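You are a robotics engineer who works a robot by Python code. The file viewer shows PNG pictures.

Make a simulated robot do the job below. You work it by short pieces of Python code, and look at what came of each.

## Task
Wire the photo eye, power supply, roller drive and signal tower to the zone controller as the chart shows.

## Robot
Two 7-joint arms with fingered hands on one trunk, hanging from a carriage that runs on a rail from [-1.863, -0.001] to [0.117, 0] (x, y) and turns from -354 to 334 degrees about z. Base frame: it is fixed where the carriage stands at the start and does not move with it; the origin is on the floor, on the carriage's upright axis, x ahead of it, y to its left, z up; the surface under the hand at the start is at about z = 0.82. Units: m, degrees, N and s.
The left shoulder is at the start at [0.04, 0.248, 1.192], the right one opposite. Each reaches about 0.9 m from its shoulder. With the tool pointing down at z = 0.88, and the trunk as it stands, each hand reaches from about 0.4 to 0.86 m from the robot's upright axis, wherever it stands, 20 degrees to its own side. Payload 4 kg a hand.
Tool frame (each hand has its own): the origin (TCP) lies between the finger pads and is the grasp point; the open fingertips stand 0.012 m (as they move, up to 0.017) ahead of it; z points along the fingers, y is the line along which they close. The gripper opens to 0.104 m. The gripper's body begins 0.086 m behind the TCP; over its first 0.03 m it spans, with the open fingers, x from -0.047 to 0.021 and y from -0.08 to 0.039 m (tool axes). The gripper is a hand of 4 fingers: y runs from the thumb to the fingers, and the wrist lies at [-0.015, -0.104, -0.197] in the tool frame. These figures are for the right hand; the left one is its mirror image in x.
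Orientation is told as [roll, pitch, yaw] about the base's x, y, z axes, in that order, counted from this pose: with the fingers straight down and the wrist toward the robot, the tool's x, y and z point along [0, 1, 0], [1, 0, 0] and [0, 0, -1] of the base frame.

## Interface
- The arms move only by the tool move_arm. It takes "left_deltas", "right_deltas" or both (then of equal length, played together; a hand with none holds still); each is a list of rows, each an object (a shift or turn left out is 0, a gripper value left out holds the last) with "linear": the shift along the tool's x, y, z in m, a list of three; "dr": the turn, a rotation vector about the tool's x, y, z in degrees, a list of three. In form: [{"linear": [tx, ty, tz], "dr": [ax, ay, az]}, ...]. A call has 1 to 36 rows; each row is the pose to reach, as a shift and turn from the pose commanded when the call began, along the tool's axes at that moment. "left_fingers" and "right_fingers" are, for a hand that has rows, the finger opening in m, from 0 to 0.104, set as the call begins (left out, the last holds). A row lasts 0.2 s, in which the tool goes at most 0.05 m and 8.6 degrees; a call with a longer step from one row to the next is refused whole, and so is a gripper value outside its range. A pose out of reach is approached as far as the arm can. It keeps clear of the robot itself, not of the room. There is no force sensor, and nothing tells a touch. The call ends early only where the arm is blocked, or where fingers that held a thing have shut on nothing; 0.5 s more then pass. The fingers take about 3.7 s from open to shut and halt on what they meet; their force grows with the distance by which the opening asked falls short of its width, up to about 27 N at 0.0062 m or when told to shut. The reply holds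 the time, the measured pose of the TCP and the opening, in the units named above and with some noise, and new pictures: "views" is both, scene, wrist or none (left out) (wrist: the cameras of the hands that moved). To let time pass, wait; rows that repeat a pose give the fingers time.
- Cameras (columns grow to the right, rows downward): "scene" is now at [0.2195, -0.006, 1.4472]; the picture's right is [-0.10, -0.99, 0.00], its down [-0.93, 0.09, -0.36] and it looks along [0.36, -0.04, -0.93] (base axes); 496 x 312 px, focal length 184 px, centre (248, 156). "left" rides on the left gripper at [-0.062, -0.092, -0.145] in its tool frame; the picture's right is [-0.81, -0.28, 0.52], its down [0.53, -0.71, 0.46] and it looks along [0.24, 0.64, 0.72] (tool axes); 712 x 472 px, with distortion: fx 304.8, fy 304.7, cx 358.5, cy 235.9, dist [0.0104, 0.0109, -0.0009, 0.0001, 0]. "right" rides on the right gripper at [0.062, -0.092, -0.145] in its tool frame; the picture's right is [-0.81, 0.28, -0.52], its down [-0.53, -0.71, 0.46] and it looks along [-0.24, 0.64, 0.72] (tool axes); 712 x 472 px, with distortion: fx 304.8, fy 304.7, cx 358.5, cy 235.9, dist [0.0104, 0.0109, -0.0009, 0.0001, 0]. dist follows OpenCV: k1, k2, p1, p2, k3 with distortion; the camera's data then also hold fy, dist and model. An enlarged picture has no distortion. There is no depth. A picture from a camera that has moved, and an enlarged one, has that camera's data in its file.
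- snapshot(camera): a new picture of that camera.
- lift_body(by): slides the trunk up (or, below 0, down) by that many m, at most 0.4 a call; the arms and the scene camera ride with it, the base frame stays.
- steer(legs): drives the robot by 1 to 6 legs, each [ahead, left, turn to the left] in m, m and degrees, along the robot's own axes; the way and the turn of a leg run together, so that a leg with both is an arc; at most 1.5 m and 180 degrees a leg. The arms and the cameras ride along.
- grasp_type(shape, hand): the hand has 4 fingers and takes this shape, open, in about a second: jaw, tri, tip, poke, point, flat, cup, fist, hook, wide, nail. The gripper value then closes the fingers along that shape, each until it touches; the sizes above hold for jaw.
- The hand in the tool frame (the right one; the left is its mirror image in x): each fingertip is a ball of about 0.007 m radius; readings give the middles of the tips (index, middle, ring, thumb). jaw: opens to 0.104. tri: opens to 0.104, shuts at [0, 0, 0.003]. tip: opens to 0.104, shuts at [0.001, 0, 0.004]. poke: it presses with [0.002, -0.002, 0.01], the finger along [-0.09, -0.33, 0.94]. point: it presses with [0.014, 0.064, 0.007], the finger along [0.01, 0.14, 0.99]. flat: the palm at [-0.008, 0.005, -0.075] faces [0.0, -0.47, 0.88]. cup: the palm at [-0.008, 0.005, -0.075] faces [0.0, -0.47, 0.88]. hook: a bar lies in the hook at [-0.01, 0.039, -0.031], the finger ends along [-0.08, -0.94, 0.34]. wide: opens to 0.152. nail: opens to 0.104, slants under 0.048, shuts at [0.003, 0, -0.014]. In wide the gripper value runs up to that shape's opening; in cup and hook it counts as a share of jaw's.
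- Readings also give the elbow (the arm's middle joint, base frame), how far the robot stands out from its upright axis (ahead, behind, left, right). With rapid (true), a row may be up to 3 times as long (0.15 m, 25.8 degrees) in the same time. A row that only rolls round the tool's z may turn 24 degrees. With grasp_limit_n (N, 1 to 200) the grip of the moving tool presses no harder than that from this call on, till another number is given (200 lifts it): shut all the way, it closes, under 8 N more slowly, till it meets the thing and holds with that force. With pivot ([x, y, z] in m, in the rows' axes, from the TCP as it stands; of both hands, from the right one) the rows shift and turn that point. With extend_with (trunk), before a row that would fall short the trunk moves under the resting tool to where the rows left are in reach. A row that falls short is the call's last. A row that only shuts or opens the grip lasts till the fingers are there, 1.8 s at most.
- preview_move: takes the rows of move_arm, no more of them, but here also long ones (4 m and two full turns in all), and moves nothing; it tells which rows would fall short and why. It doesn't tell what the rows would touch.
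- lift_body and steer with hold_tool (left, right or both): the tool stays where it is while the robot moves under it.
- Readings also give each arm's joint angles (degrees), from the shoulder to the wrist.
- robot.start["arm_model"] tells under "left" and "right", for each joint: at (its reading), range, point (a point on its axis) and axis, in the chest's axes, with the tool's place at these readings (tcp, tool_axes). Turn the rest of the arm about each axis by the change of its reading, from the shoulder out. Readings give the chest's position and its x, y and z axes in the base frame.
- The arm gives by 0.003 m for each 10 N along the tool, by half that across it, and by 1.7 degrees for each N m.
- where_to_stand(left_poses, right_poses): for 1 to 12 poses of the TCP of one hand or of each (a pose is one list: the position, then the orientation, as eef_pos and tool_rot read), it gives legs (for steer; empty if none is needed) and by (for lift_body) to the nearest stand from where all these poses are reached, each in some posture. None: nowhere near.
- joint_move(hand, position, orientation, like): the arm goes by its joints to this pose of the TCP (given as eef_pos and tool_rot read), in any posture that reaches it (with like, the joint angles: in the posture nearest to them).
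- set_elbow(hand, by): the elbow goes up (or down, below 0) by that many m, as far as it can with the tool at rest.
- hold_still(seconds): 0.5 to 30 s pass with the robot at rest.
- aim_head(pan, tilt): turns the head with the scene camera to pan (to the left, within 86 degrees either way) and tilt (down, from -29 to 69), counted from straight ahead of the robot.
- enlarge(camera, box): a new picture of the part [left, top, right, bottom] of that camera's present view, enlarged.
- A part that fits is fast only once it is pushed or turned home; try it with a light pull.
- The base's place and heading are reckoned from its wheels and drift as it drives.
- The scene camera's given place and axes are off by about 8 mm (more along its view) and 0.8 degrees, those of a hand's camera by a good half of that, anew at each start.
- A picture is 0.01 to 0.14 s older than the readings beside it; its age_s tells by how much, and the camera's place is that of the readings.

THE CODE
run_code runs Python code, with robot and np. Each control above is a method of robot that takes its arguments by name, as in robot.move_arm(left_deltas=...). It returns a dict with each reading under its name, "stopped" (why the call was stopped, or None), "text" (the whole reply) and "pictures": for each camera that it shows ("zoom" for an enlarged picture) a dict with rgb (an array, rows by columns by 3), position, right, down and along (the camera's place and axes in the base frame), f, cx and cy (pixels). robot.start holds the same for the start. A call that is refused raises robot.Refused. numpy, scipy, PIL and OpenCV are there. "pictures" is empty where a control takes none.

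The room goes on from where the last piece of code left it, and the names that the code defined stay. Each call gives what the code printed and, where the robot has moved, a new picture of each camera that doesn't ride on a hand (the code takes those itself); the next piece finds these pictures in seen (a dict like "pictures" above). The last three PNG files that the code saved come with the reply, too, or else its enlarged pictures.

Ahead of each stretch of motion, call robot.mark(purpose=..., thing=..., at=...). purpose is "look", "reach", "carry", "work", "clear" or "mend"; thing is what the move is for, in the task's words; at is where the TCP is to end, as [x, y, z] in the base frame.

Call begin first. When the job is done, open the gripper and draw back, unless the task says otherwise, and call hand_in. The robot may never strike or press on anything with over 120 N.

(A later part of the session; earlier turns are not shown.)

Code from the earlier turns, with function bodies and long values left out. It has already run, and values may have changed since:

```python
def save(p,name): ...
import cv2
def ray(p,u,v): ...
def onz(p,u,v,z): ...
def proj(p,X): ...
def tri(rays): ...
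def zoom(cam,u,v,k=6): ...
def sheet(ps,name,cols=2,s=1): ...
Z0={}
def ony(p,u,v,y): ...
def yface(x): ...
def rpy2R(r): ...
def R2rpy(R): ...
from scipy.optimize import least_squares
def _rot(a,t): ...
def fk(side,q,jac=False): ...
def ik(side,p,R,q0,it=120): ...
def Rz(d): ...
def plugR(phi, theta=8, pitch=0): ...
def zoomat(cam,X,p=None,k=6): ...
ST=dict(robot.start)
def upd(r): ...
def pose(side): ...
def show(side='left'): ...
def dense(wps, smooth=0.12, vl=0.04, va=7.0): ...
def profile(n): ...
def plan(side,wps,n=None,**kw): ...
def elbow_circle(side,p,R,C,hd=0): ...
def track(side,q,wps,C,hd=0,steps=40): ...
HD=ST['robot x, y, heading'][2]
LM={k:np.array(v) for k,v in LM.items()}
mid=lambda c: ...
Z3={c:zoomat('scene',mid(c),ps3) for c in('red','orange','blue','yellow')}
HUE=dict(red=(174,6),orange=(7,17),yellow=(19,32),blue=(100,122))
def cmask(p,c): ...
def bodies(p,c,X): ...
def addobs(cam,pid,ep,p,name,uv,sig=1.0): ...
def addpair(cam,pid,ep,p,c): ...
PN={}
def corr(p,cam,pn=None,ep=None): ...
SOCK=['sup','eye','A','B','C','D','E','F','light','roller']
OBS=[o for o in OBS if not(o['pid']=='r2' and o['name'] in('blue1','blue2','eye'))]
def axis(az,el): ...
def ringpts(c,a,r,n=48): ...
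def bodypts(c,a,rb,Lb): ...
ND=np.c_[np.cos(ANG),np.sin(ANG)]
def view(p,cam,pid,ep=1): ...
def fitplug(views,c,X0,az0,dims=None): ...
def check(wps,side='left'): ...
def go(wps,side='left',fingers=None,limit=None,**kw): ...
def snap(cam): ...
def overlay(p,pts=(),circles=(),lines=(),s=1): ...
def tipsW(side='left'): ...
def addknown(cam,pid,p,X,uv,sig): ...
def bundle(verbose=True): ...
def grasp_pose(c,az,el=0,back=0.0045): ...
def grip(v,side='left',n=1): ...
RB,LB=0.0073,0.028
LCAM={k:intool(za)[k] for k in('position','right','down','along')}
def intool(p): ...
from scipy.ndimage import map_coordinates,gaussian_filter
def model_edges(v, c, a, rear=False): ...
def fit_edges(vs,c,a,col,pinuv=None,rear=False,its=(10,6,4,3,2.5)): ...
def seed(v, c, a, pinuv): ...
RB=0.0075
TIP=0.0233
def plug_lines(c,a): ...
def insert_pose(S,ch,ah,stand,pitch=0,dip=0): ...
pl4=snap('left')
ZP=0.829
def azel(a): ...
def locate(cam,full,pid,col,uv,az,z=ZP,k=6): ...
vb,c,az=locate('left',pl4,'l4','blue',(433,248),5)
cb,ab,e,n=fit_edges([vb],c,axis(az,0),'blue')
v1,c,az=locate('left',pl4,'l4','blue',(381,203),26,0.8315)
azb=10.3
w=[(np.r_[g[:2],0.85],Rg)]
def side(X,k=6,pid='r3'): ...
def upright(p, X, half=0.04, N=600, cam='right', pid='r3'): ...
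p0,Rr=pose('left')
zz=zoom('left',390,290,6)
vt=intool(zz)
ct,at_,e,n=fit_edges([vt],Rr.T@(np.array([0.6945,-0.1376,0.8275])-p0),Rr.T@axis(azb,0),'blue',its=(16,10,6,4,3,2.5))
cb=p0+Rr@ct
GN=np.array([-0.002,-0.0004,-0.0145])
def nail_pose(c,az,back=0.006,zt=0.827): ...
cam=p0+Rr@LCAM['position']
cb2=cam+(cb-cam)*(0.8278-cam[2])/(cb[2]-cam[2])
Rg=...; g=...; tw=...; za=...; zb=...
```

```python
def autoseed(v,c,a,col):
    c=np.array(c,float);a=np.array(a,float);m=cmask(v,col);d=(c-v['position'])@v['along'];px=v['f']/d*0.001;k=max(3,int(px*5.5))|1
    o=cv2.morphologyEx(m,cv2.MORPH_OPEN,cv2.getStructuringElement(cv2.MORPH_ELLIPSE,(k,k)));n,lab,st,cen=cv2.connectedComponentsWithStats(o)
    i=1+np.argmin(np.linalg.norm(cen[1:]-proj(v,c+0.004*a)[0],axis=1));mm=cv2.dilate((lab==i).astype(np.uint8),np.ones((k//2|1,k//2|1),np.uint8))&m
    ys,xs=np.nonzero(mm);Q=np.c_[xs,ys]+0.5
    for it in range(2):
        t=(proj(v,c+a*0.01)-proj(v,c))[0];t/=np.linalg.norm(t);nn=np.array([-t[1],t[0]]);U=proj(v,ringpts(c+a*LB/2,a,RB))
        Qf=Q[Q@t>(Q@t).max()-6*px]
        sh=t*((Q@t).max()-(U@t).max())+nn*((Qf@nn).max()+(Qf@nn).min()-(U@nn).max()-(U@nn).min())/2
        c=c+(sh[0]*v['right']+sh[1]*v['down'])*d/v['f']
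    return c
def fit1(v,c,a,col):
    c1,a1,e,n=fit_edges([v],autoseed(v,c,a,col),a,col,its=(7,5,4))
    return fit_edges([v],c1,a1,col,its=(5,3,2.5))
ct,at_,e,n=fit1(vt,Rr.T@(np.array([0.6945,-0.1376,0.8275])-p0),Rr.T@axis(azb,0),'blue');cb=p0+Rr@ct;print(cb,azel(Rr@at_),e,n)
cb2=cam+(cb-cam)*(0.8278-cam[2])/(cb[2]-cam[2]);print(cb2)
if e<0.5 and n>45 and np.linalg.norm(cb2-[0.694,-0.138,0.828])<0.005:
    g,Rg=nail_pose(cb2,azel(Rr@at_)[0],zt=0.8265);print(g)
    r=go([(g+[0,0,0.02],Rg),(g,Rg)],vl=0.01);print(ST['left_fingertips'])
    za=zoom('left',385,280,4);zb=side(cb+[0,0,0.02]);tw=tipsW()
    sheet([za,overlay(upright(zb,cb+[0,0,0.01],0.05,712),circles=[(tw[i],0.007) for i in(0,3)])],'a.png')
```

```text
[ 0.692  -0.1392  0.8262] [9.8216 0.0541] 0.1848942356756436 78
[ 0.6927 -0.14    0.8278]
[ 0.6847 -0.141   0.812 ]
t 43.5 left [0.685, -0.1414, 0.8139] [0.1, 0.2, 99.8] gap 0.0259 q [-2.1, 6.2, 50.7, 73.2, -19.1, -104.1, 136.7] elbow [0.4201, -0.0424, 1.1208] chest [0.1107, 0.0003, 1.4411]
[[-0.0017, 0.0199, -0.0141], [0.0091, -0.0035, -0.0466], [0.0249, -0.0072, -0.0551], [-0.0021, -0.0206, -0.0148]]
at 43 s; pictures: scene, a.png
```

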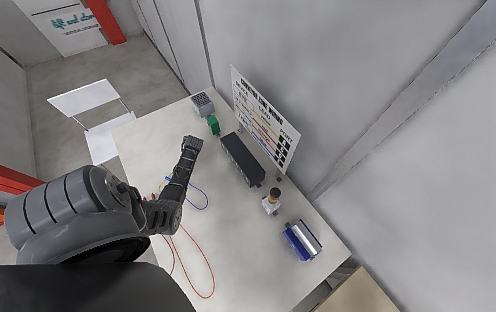

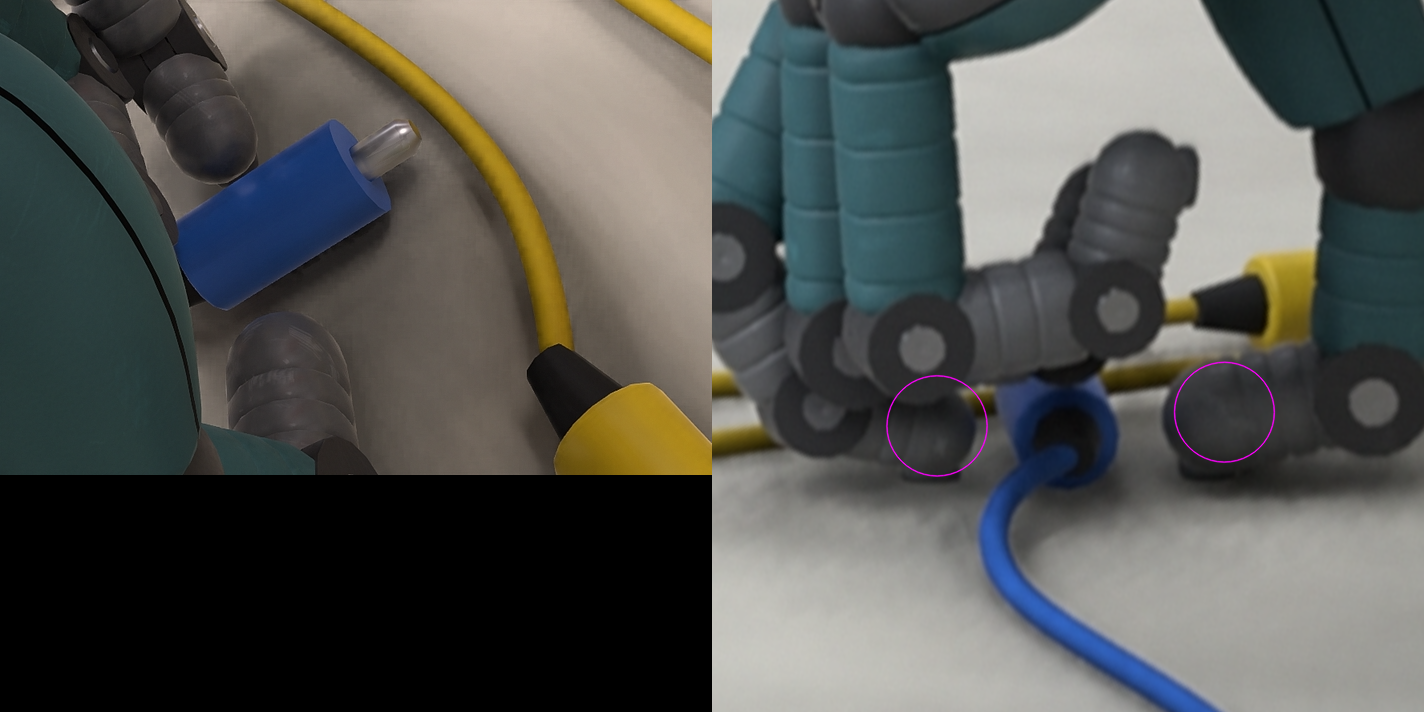

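```python
def inhand(col,c=(-0.008,-0.0005,-0.0145),a=(-1,0,0),uv=(368,268)):
    vt=intool(zoom('left',*uv,6));c,a,e,n=fit1(vt,c,a,col)
    print('in hand',c*1e3,a,round(e,2),n,'tip',(c+a*TIP)*1e3);return c,a,vt
ch,ah,vt=inhand('blue')
r=upd(robot.move_arm(left_deltas=[dict(linear=[0,0,0])],left_fingers=0.0,grasp_limit_n=5));show();print(ST['left_fingertips'])
ch,ah,vt=inhand('blue',ch,ah)
zb=side(cb+[0,0,0.02]);tw=tipsW()
sheet([overlay(vt,lines=plug_lines(ch,ah)),upright(zb,cb+[0,0,0.01],0.05,712)],'a.png')
```

```text
in hand [ -7.8556  -0.2693 -14.2908] [-1.      0.0011  0.0031] 0.22 77 tip [-31.1554  -0.2425 -14.2176]
t 44.8 left [0.6841, -0.1401, 0.8132] [0.1, 0.2, 99.8] gap 0.0109 q [-2.0, 6.3, 50.7, 73.0, -19.2, -104.0, 136.8] elbow [0.4201, -0.0424, 1.1208] chest [0.1108, 0.0003, 1.4411]
[[-0.0041, 0.0101, -0.0138], [0.0098, -0.0051, -0.0509], [0.0246, -0.0063, -0.0596], [-0.0025, -0.0143, -0.0147]]
in hand [ -8.5309  -2.8804 -15.4891] [-0.9998  0.0115  0.0171] 0.25 64 tip [-31.826   -2.6133 -15.0916]
at 45 s; pictures: scene, a.png
```

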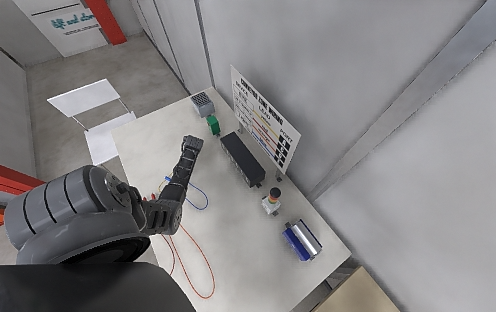

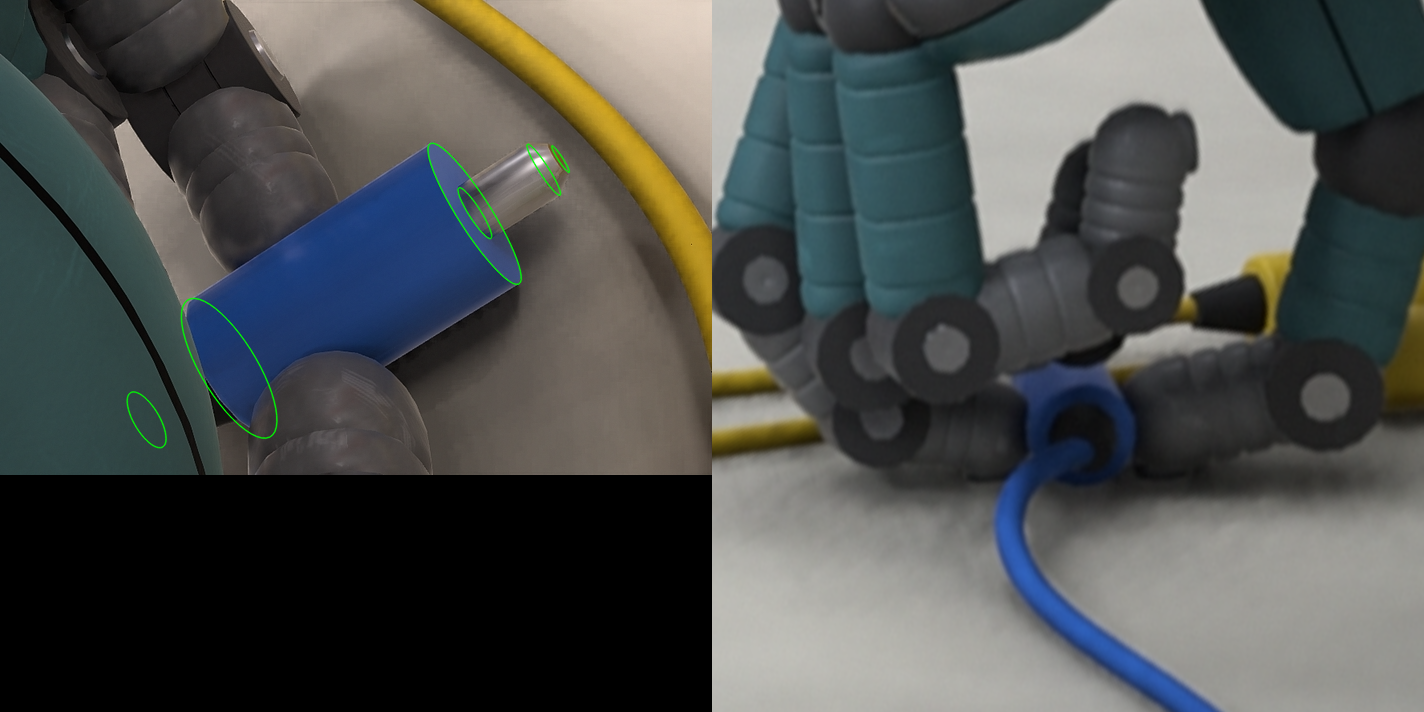

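```python
p0,Rr=pose('left')
robot.mark(purpose='carry',thing='blue lead plug to port E',at=[0.51,-0.357,0.85])
r=go([(p0+[0,0,0.04],Rr)],vl=0.009);print(ST['left_fingertips'])
ch,ah,vt=inhand('blue',ch,ah)
zb=side(cb+[0,0,0.04])
sheet([overlay(vt,lines=plug_lines(ch,ah)),upright(zb,cb+[0,0,0.04],0.05,712)],'a.png')
```

```text
t 46.5 left [0.6847, -0.1415, 0.8522] [0.1, 0.2, 99.8] gap 0.0101 q [-3.5, 4.9, 51.1, 81.8, -19.7, -110.3, 134.1] elbow [0.4119, -0.0407, 1.1204] chest [0.1107, 0.0003, 1.4411]
[[-0.0025, 0.0103, -0.0142], [0.009, -0.0026, -0.057], [0.0248, -0.005, -0.0632], [-0.0025, -0.0143, -0.0147]]
in hand [ -8.2336  -2.5575 -14.7511] [-0.9997  0.0236  0.0117] 0.22 62 tip [-31.5255  -2.0065 -14.4792]
at 47 s; pictures: scene, a.png
```

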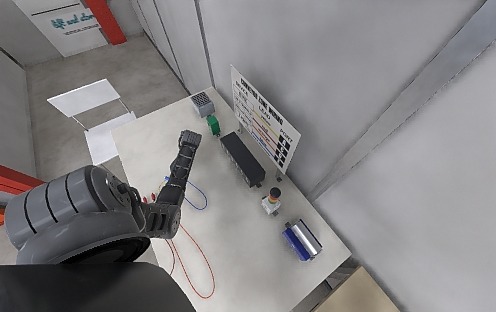

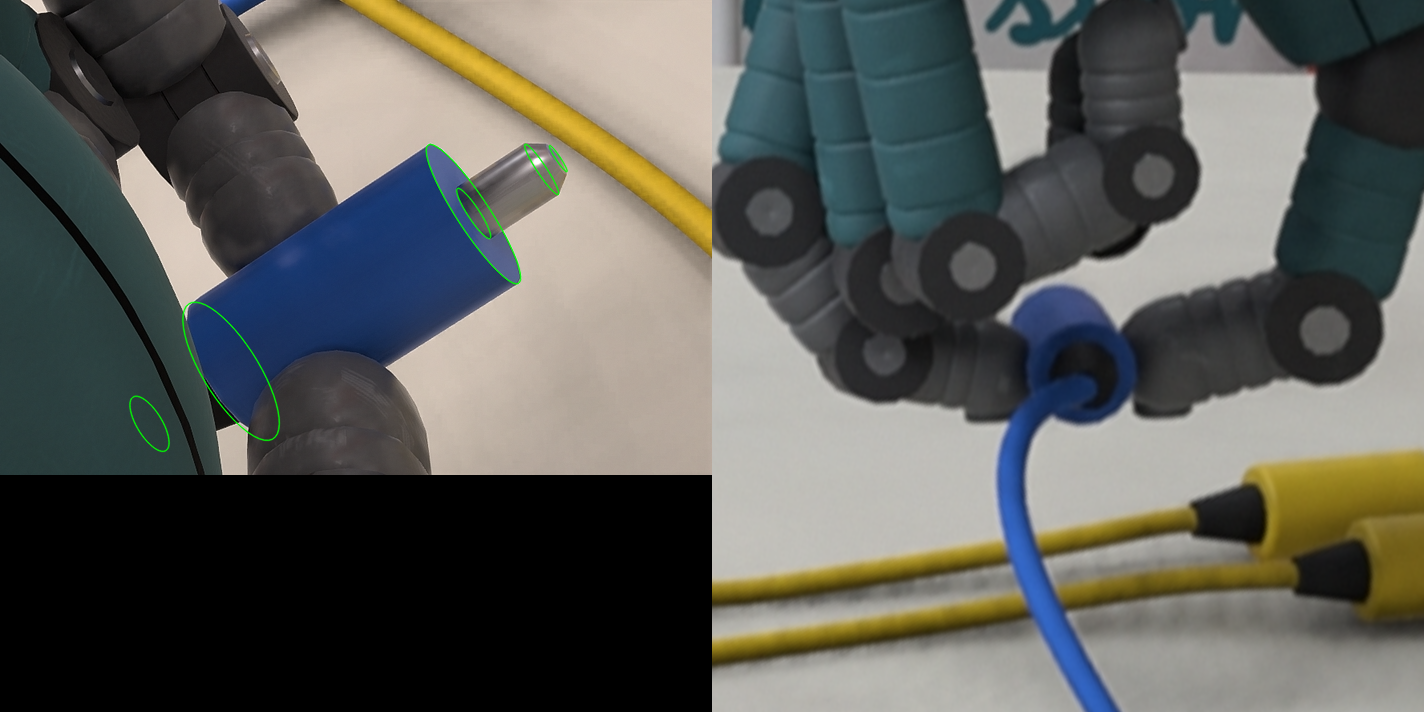

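```python
p0,Rr=pose('left');pi,Ri=insert_pose(LM['E'],ch,ah,0.08,0,2)
w=[(pi+[0.03,0.04,0.015],Rz(12)@Ri),(pi,Ri)];check(w);print(pi,R2rpy(Ri))
r=go(w,smooth=0.08,vl=0.035);print(ST['left_fingertips'])
ch,ah,vt=inhand('blue',ch,ah)
pl6=snap('left');save(pl6,'l.png');zs=zoomat('left',LM['E'],corr(pl6,'left'))
zb=side(LM['E']+[0,0.05,0.01]);p0,Rr=pose('left')
sring=lambda S:[ringpts(S,np.array([0,1.,0]),r) for r in(0.003,0.009)]
sheet([overlay(vt,lines=plug_lines(ch,ah)),overlay(corr(zs,'left'),lines=sring(LM['E'])),overlay(view(zb,'right','r3'),lines=sring(LM['E'])+plug_lines(p0+Rr@ch,Rr@ah))],'a.png')
```

```text
pred q [-28.   8.   2. 107. -30. -82.  94.] margins [ 36.  23.  96.  34. 134.   5.  38.] elbow min [ 0.37 -0.04  1.12] max [0.41 0.1  1.15]
[ 0.5104 -0.268   0.8516] [ 1.3303  0.063  -1.3538]
t 50.4 left [0.5099, -0.2658, 0.8516] [1.3, 0.0, -1.3] gap 0.0104 q [-27.7, 16.4, -4.2, 107.5, -23.8, -85.9, 101.6] elbow [0.4479, 0.0798, 1.1509] chest [0.1108, 0.0004, 1.4402]
[[-0.0025, 0.0103, -0.0142], [0.009, -0.0026, -0.057], [0.0248, -0.005, -0.0632], [-0.0018, -0.0142, -0.0149]]
in hand [ -6.597   -4.4842 -17.1633] [-0.9907  0.0541  0.1252] 0.28 40 tip [-29.6793  -3.2246 -14.2461]
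at 51 s; pictures: scene, l.png, a.png
```

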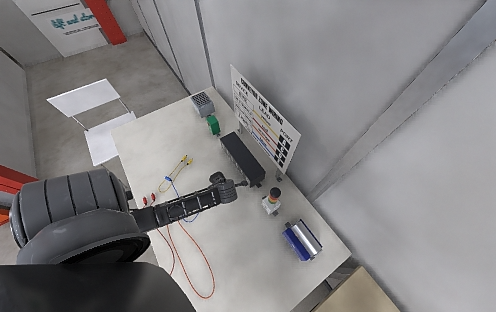

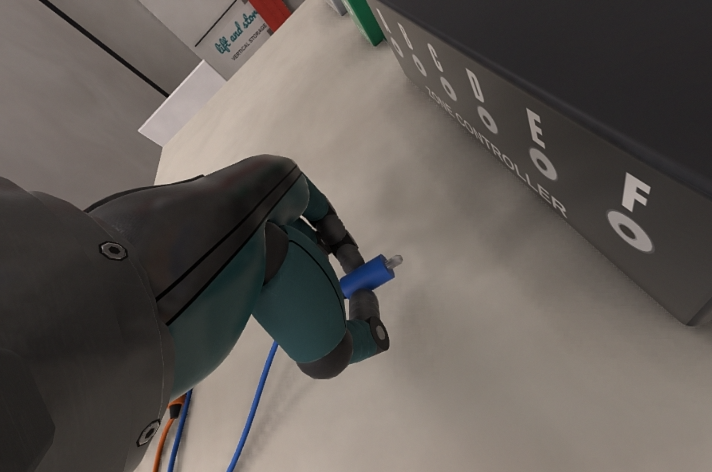

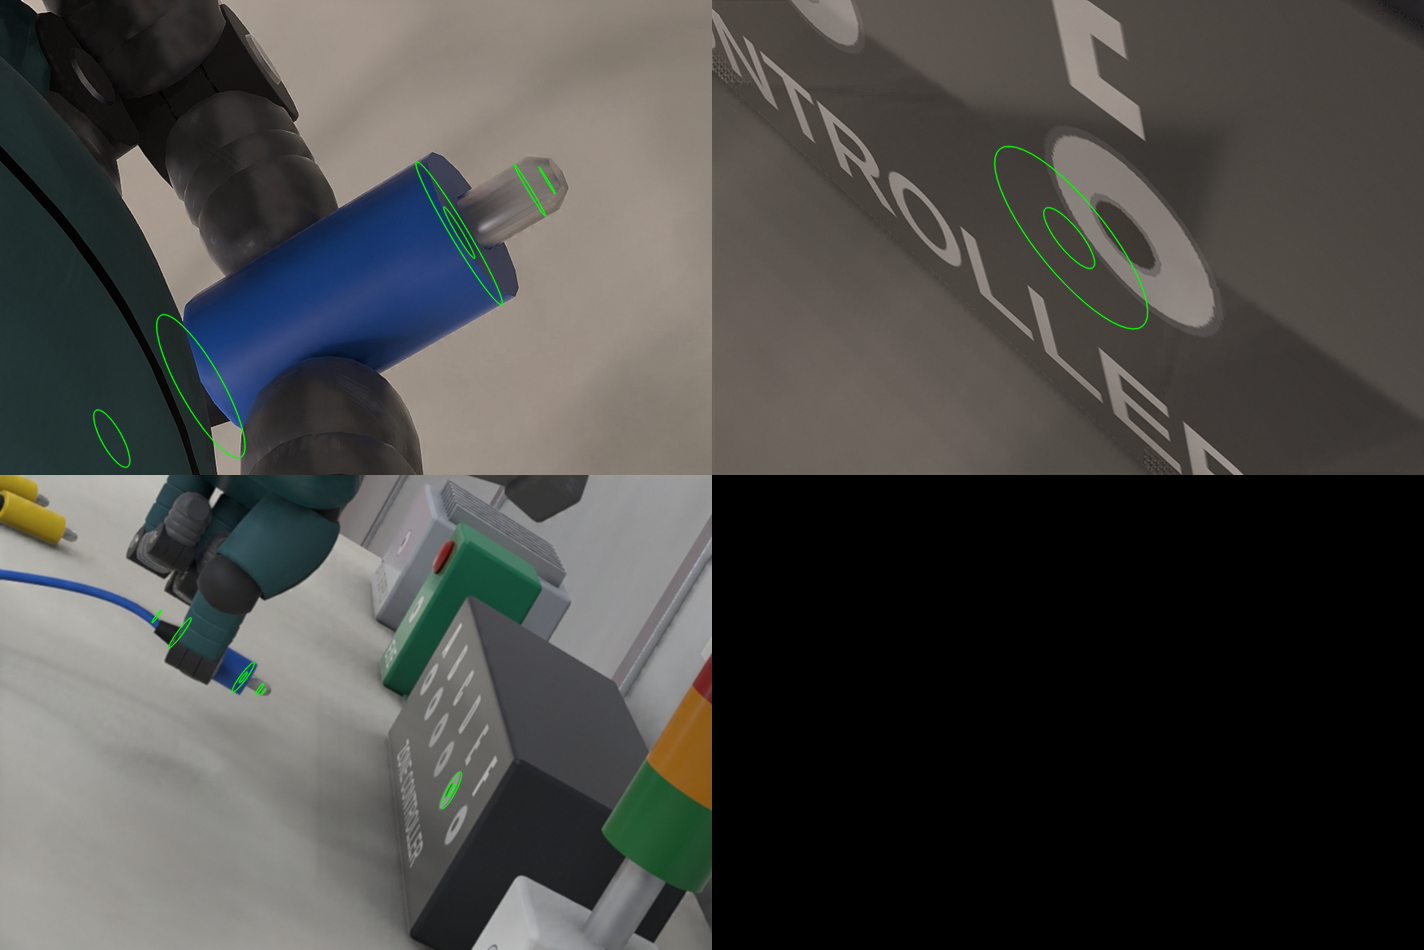

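```python
def cmask(p,c):
    hsv=cv2.cvtColor(cv2.GaussianBlur(np.ascontiguousarray(p['rgb']).astype(np.uint8),(3,3),0),cv2.COLOR_RGB2HSV);h,s,v=cv2.split(hsv);a,b=HUE[c]
    m=((h>=a)&(h<=b)) if a<b else ((h>=a)|(h<=b))
    return (m&(s>(55 if c=='blue' else 110))&(v>30)).astype(np.uint8)
HUE['blue']=(100,125)
def ringfit(v,uv,yf,R0_=0.0093):
    X=ony(v,*uv,yf);g=gaussian_filter(v['rgb'].astype(float).mean(2),0.8);x=np.r_[X[0],X[2],R0_,yf];ny=np.array([0,1.,0])
    for it in range(5):
        Cc=np.array([x[0],yf,x[1]]);P=ringpts(Cc,ny,x[2]);fr=np.linspace(0.62,1.4,80) if it<2 else np.linspace(0.8,1.2,80)
        S=np.stack([proj(v,Cc+(P-Cc)*f) for f in fr],1);I=map_coordinates(g,[S[...,1]-.5,S[...,0]-.5],order=1,mode='nearest')
        j=(I[:,:-6]-I[:,6:]).argmax(1)+3;Q=S[np.arange(len(P)),j];U=proj(v,P);Tn=np.roll(U,-1,0)-np.roll(U,1,0);N=np.c_[-Tn[:,1],Tn[:,0]];N/=np.linalg.norm(N,axis=1)[:,None]
        s=least_squares(lambda y:((proj(v,ringpts(np.array([y[0],yf,y[1]]),ny,y[2]))-Q)*N).sum(1),x[:3],x_scale=1e-3,loss='soft_l1');x[:3]=s.x
    Cc=np.array([x[0],yf,x[1]]);return proj(v,Cc)[0],Cc,x[2],float(np.median(np.abs(s.fun)))
def obs_sock(full,pid,name,uv,cam='left'):
    z=zoom(cam,*uv);v=view(z,cam,pid);o,d=ray(view(full,cam,pid),*uv);c,Cc,rr,e=ringfit(v,proj(v,o+d)[0],LM[name][1]);print(name,Cc,round(rr*1e3,2),round(e,2))
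    addobs(cam,pid,1,z,name,c,1.5);return overlay(v,lines=[ringpts(Cc,np.array([0,1.,0]),rr)],pts=[Cc])
ims=[obs_sock(pl6,'l6',n,uv) for n,uv in dict(F=(628,230),E=(543,163),D=(487,120),C=(449,88),B=(419,65)).items()]
ch,ah,vt=inhand('blue',[-0.0082,-0.0025,-0.0147],[-1,-0.02,0])
sheet(ims+[overlay(vt,lines=plug_lines(ch,ah))],'a.png',3,0.7)
bundle(SOCK+['yellow1','orange1','red1']);print(PN['l6'],PN['l4'])
```

```text
F [ 0.4559 -0.3799  0.8737] 8.63 0.76
E [ 0.4989 -0.3798  0.8742] 8.59 0.59
D [ 0.5422 -0.3799  0.8741] 8.6 0.38
C [ 0.5853 -0.38    0.8741] 8.59 0.39
B [ 0.6291 -0.3802  0.8738] 8.63 0.31
in hand [ -7.8749  -2.9922 -15.0043] [-0.9996 -0.0261  0.0134] 0.22 71 tip [-31.1649  -3.5997 -14.6929]
cost 75.13800371397585
scene [-1.4931 -1.45    8.6505] [-0.7083 -0.5088 -0.4496] +- [1.1963 1.4551 1.4807]
left [-3.4586 -0.2592 -5.3228] [-0.111  -0.4987  0.6233] +- [0.8771 0.6296 1.0104]
right [ 2.7436 -0.1314 -5.6741] [-0.1495 -0.3464  0.1619] +- [1.374  1.3323 1.5857]
A [ 0.6903 -0.3806  0.8655] [1.  0.7 1.2]
B [ 0.6444 -0.3803  0.8655] [0.9 0.7 1.2]
C [ 0.5985 -0.3802  0.8656] [0.8 0.6 1.2]
D [ 0.5526 -0.3802  0.8655] [0.7 0.6 1.2]
E [ 0.5066 -0.3801  0.8654] [0.7 0.6 1.2]
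F [ 0.4607 -0.3802  0.8651] [0.7 0.6 1.2]
eye [ 0.8448 -0.3809  0.8655] [1.  0.8 1.2]
light [ 0.3065 -0.3799  0.8653] [0.9 0.7 1.2]
orange1 [ 0.5501 -0.0055  0.8293] [0.7 0.6 1. ]
red1 [0.6596 0.0749 0.8276] [0.7 0.6 1. ]
roller [ 0.1172 -0.3795  0.8654] [1.  0.9 1.2]
sup [ 1.0337 -0.3812  0.8656] [1.6 1.1 1.2]
yellow1 [ 0.7675 -0.1775  0.829 ] [0.6 0.6 1. ]
res r0 blue2 [0.2955 3.3745]
res s1 blue2t [-2.8292 -1.0776]
res s1 blue1t [-2.5956 -0.9515]
res None None [ 1.3957 -1.2016]
res None None [ 0.6023 -0.6848]
res r3 None [0.0817 1.0109]
res r3 None [ 0.9501 -0.7637]
[-0.0018 -0.0002  0.001   0.0002 -0.0012 -0.0002] [-0.0001  0.0012  0.0001 -0.0012 -0.0002  0.0006]
at 51 s; pictures: a.png
```

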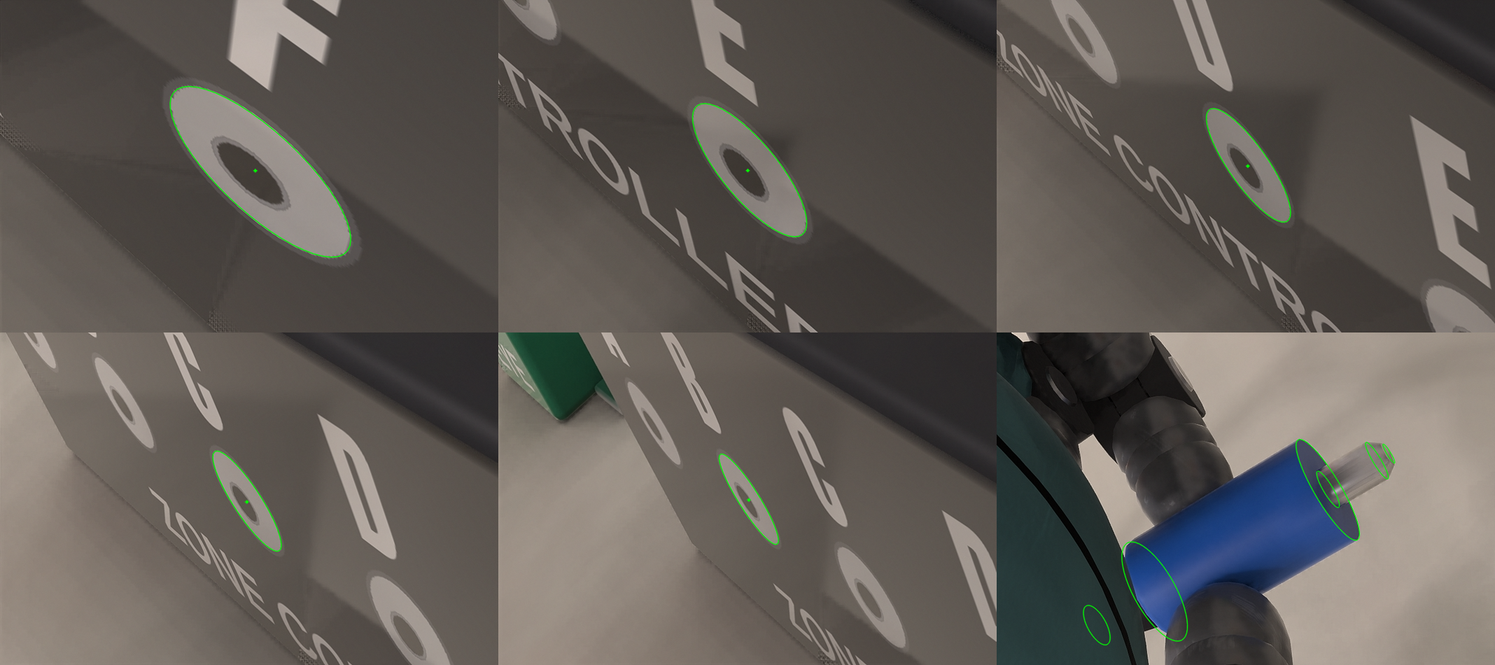

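```python
def sock_rel(pid,name):
    # socket place as the hand sees it now: the known port layout, shifted to fit this picture
    p0,Rr=pose('left');ob=[o for o in OBS if o['pid']==pid and o['name'] in SOCK]
    s=least_squares(lambda x:np.concatenate([proj(intool(o['p']),Rr.T@(LM[o['name']]+x-p0))[0]-o['uv'] for o in ob]+[x/0.003]),np.zeros(3),x_scale=1e-3)
    print('shift',s.x*1e3,'res',np.round(s.fun,1));return LM[name]+s.x
Sr=sock_rel('l6','E')
pi,Ri=insert_pose(Sr,ch,ah,0.004,0,2);p0,Rr=pose('left');print(pi,R2rpy(Ri))
w=[(pi+[0,0.03,0],Ri),(pi,Ri)];check(w)
r=go(w,vl=0.018)
def sideview(name,half=0.03,N=712):
    z=side(LM[name]+[0,0.012,0.008]);return upright(z,LM[name]+[0,0.012,0.008],half,N)
u1=sideview('E');pl7=snap('left');ps7=snap('scene');zs=zoomat('scene',LM['E'],corr(ps7,'scene'))
sheet([u1,sideview('E',0.08),pl7,zs],'a.png')
```

```text
shift [-1.3306  2.0849 -0.14  ] res [ 3.3 -3.  -0.5 -1.2 -1.6  0.9 -2.   2.5 -1.5  4.1 -0.4  0.7 -0. ]
[ 0.5081 -0.3425  0.8513] [ 1.2329 -0.0682  1.4926]
pred q [-14.  14.  -6.  97. -24. -89. 100.] margins [ 38.  37. 141.  36. 140.  26.  70.] elbow min [0.44 0.01 1.13] max [0.45 0.08 1.15]
t 52.3 left [0.5077, -0.3433, 0.852] [1.6, 0.2, 1.1] gap 0.0104 q [-13.5, 14.2, -5.6, 97.0, -23.8, -89.3, 99.9] elbow [0.4354, 0.0049, 1.1255] chest [0.1108, 0.0002, 1.4405]
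at 52 s; pictures: scene, a.png
```

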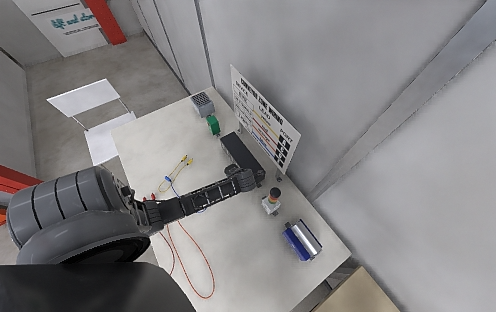

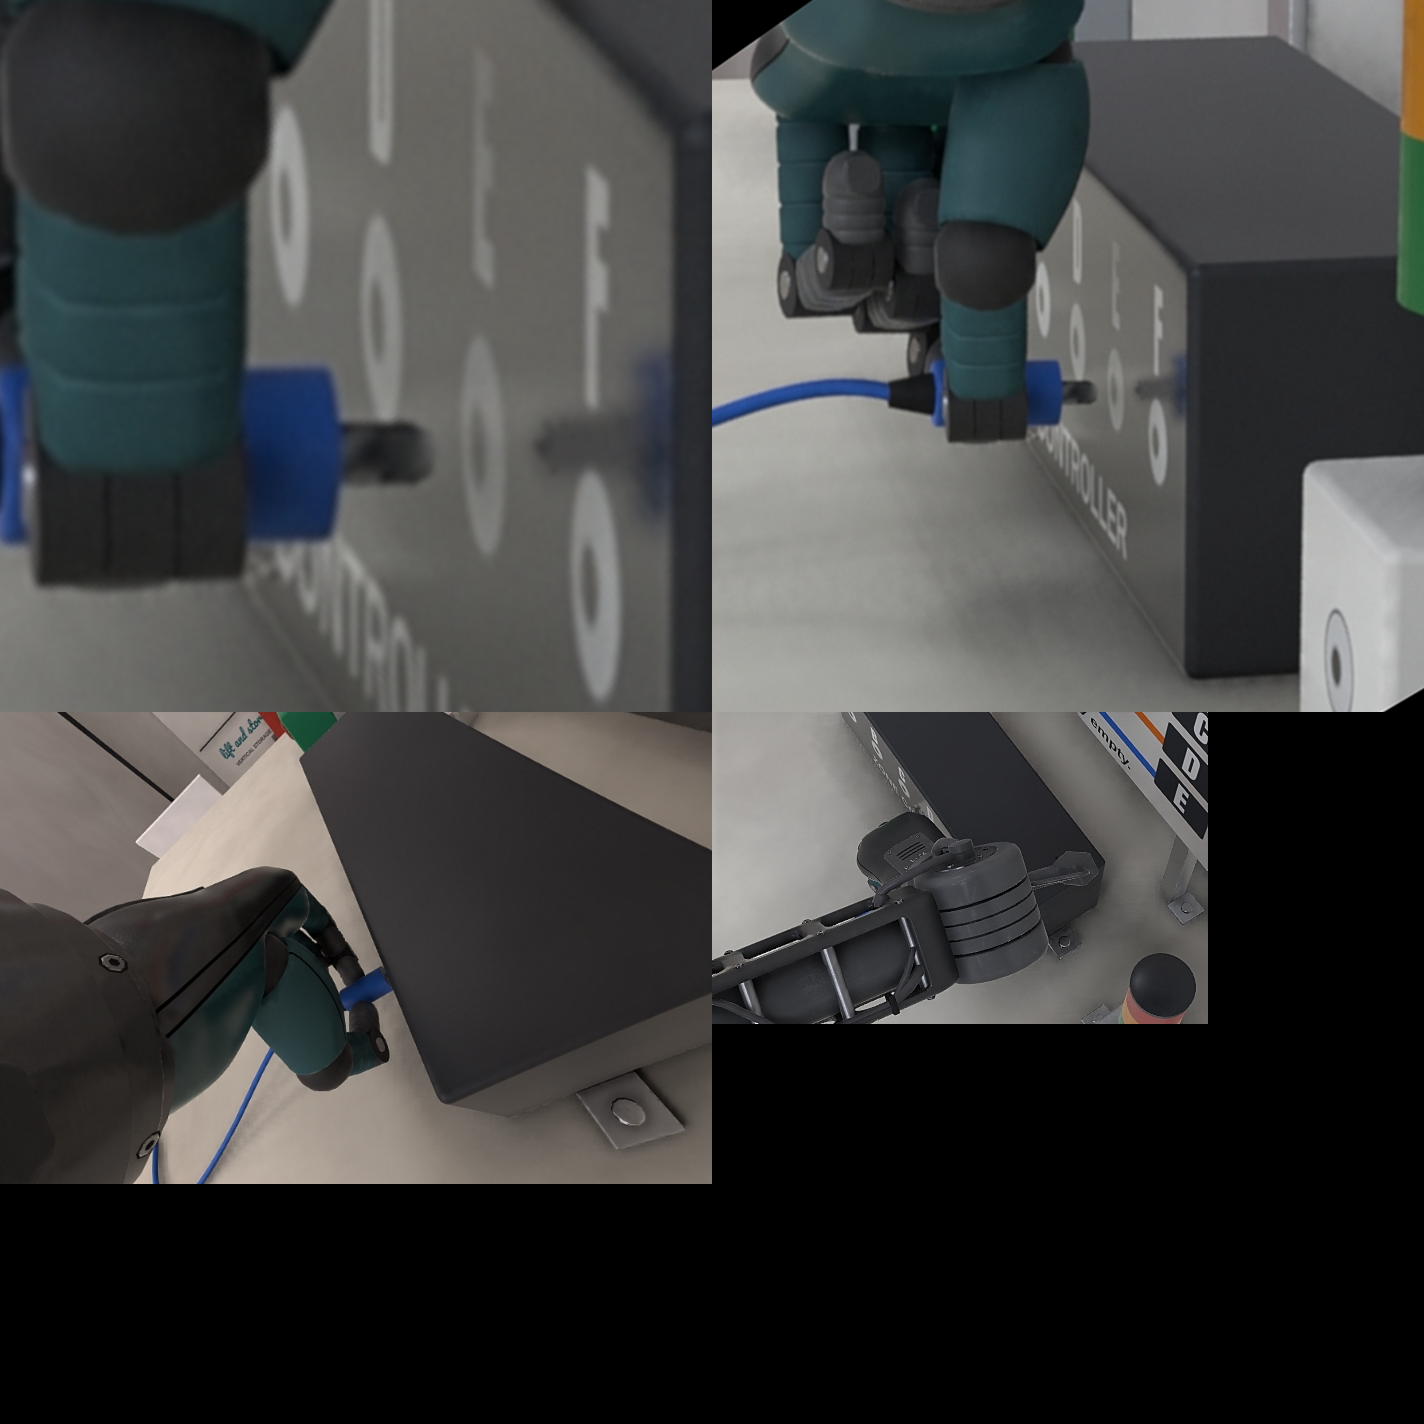

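```python
def nudge(d,side='left',vl=0.003,via=(),**kw):
    p0,Rr=pose(side);return go([(p0+np.array(v),Rr) for v in list(via)+[d]],side=side,vl=vl,**kw)
print([snap('left')['position'] for i in range(2)],pl7['position'],pl6['position'])
robot.mark(purpose='work',thing='blue lead plug into port E',at=(pose('left')[0]+[0,-0.015,0]).round(4).tolist())
r=nudge([0,-0.015,0.0004],via=[[0,-0.003,0.0004]],smooth=0.03);print(ST['left_fingertips'])
u2=sideview('E');zz=zoom('left',368,280,4)
sheet([u2,sideview('E',0.08),zz],'a.png')
```

```text
[array([ 0.418 , -0.4118,  0.9942]), array([ 0.418 , -0.4118,  0.9942])] [ 0.418  -0.4118  0.9942] [ 0.415  -0.3325  0.9965]
t 54.0 left [0.5072, -0.3565, 0.852] [1.7, 0.3, 1.1] gap 0.0105 q [-11.1, 13.8, -5.7, 95.1, -23.8, -89.5, 99.4] elbow [0.4324, -0.006, 1.1235] chest [0.1109, -0.0, 1.441]
[[-0.0025, 0.0103, -0.0142], [0.009, -0.0026, -0.057], [0.0248, -0.005, -0.0632], [-0.0018, -0.0139, -0.0149]]
at 54 s; pictures: scene, a.png
```

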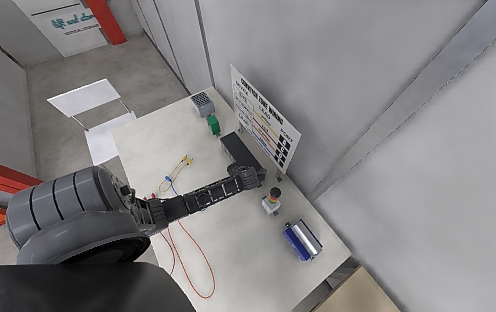

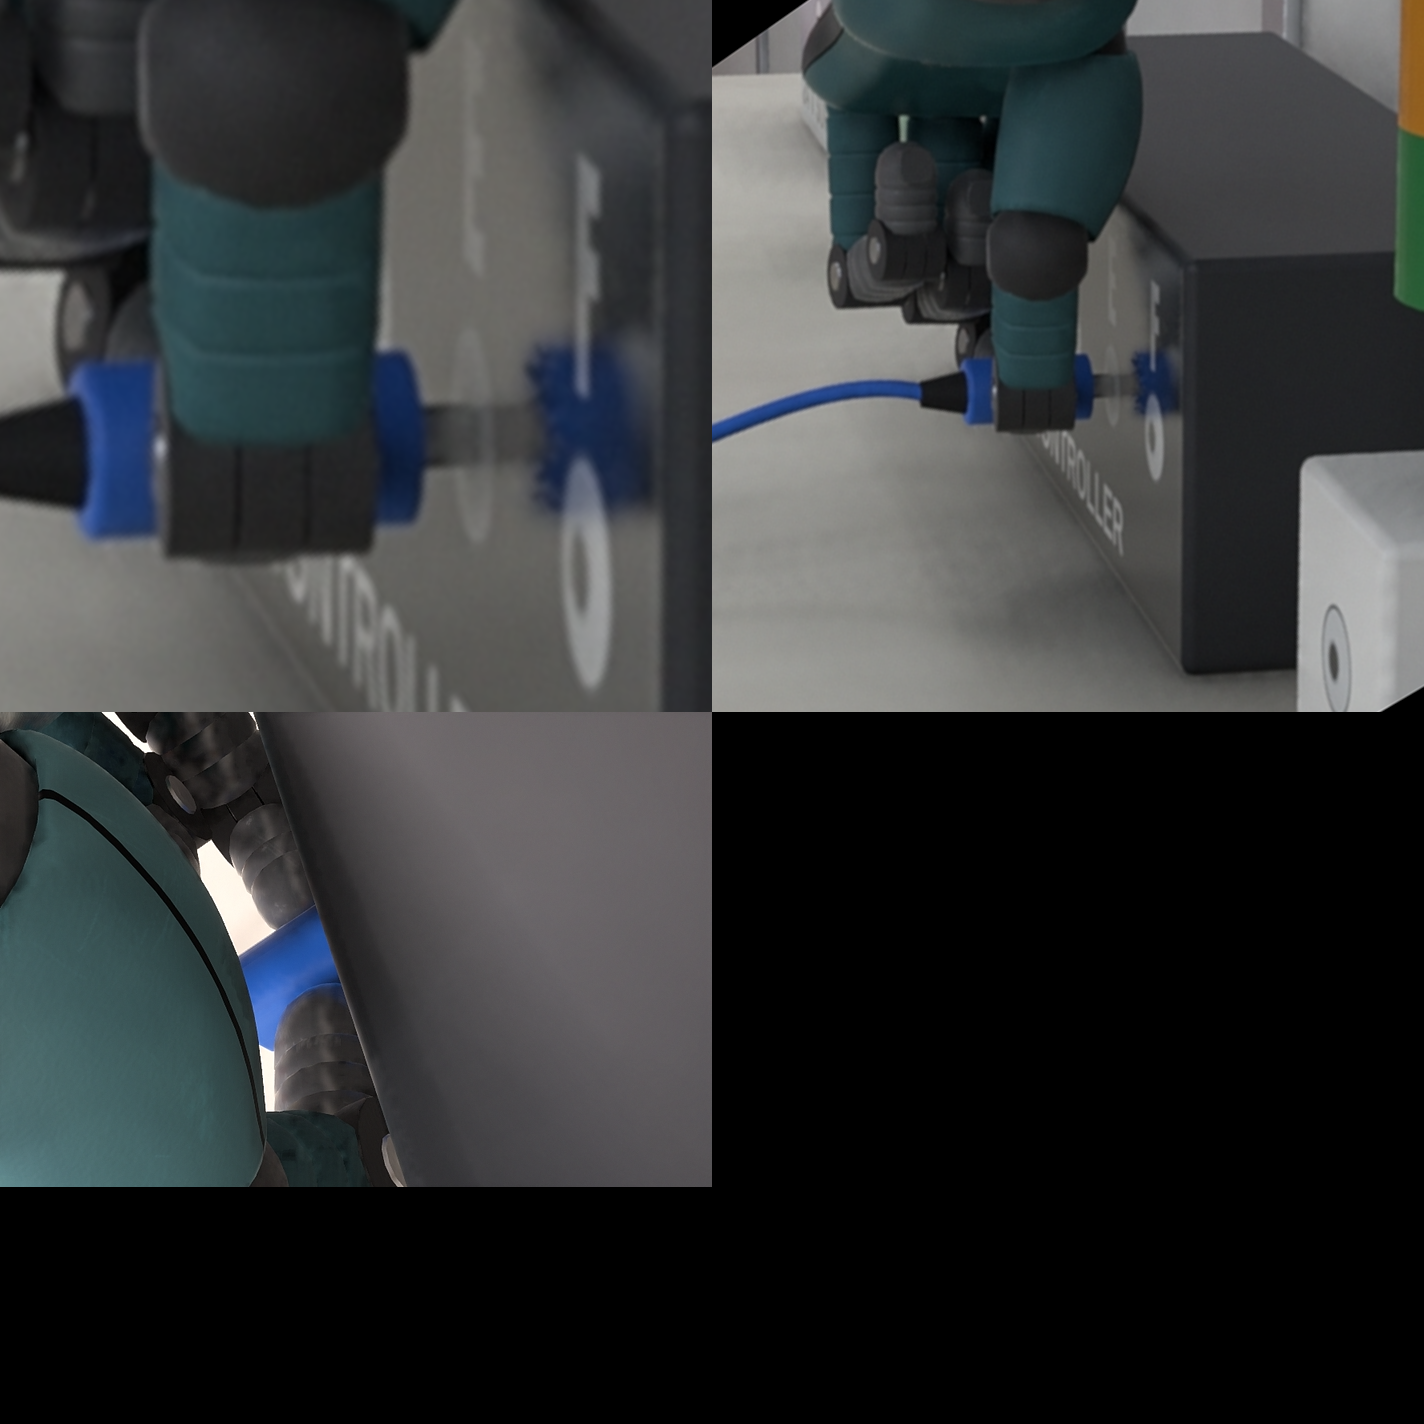

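```python
r=upd(robot.move_arm(left_deltas=[dict(linear=[0,0,0.0007])]*2,left_fingers=0.0,grasp_limit_n=14));show();print(ST['left_fingertips'])
u2=sideview('E')
r=nudge([0,-0.008,0]);print(ST['left_fingertips'])
u3=sideview('E');zz=zoom('left',368,280,4)
sheet([u2,u3,sideview('E',0.08),zz],'a.png')
```

```text
t 54.9 left [0.5082, -0.3573, 0.851] [1.5, 0.1, 1.1] gap 0.0092 q [-11.1, 13.8, -5.7, 94.9, -23.9, -89.4, 99.4] elbow [0.4324, -0.006, 1.1235] chest [0.1109, -0.0001, 1.441]
[[-0.003, 0.0096, -0.014], [0.0089, -0.0022, -0.058], [0.0244, -0.0039, -0.0642], [-0.0018, -0.0139, -0.0149]]
t 56.1 left [0.5083, -0.3581, 0.8498] [1.7, 0.1, 1.2] gap 0.009 q [-10.1, 13.6, -5.7, 93.8, -23.9, -89.4, 99.2] elbow [0.4293, -0.0115, 1.1272] chest [0.1107, 0.0018, 1.4414]
[[-0.0027, 0.0112, -0.0143], [0.0089, -0.0022, -0.058], [0.0252, -0.0043, -0.0664], [-0.0001, -0.0128, -0.0159]]
at 56 s; pictures: scene, a.png
```

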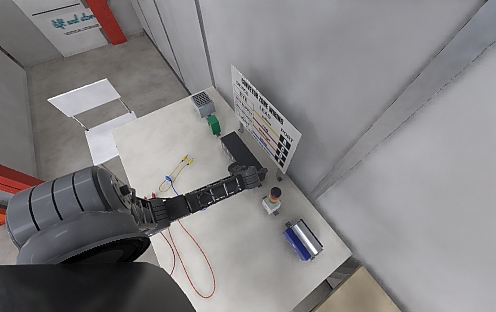

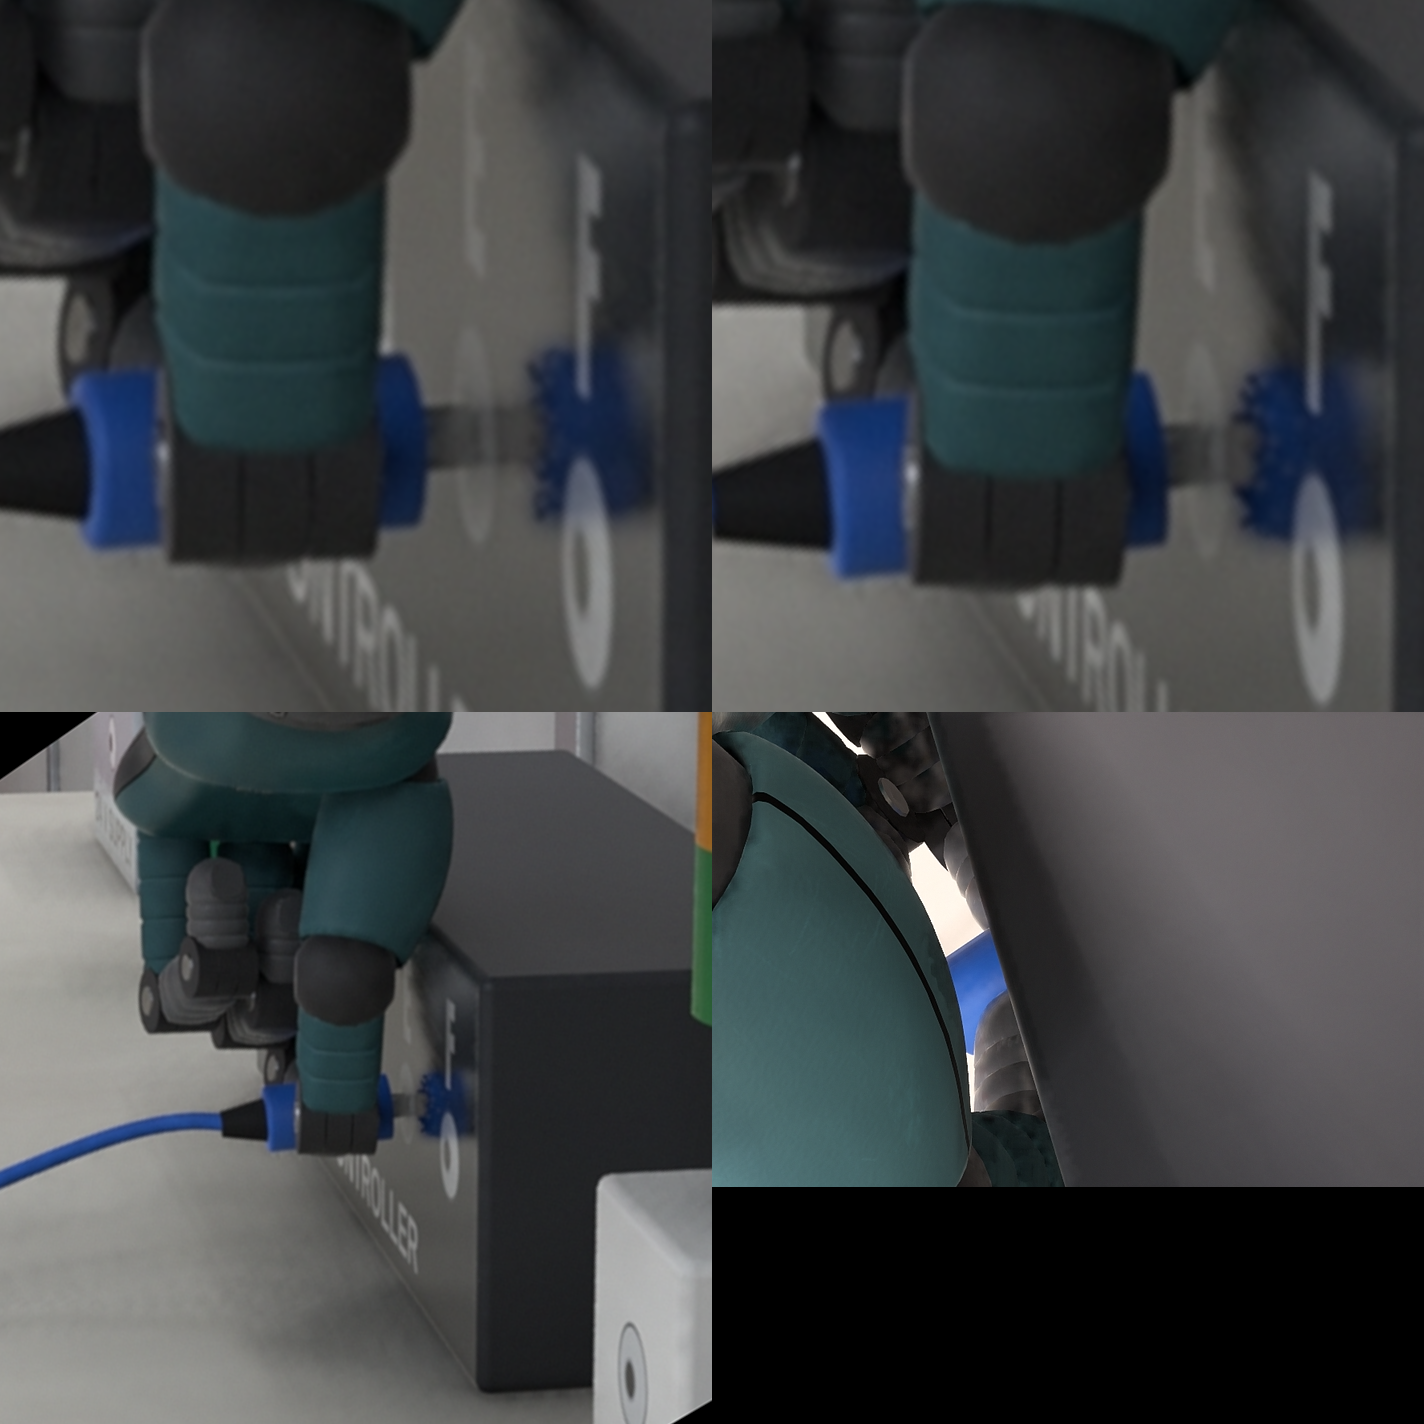

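```python
C=np.array([0.1108,0,1.441])
for q in([-13.5,14.2,-5.6,97.0,-23.8,-89.3,99.9],[-11.1,13.8,-5.7,95.1,-23.8,-89.5,99.4],[-10.1,13.6,-5.7,93.8,-23.9,-89.4,99.2]): print(Rz(HD)@fk('left',np.array(q))[0]+C)
print(ST['chest axes'],ST['right_eef_pos'])
pl8=snap('left');zbolt=zoom('left',612,405,5);zcor=zoom('left',430,392,5)
print(pl8['position'])
zE=[o for o in OBS if o['pid']=='l6']
def crop(p,u,v,h=40,s=6):
    im=np.asarray(p['rgb']);u0,v0=max(0,int(u-h*1.5)),max(0,int(v-h));print('crop origin',u0,v0,'scale',s);return cv2.resize(im[v0:v0+2*h,u0:u0+3*h],None,fx=s,fy=s,interpolation=cv2.INTER_CUBIC)
sheet([zbolt,zcor,crop(Z0['DF'],303,270),crop(Z3['light'],203,26),crop(zs,352,230),crop(pl6,650,300)],'a.png')
```

```text
[ 0.5076 -0.3425  0.8509]
[ 0.5074 -0.3566  0.8519]
[ 0.5084 -0.3608  0.8497]
[[0.0113, -0.9999, -0.0018], [0.9999, 0.0113, 0.0002], [-0.0002, -0.0018, 1.0]] [-0.1927, -0.3214, 1.0128]
[ 0.4187 -0.4285  0.9937]
crop origin 243 230 scale 6
crop origin 143 0 scale 6
crop origin 292 190 scale 6
crop origin 590 260 scale 6
at 56 s; pictures: a.png
```

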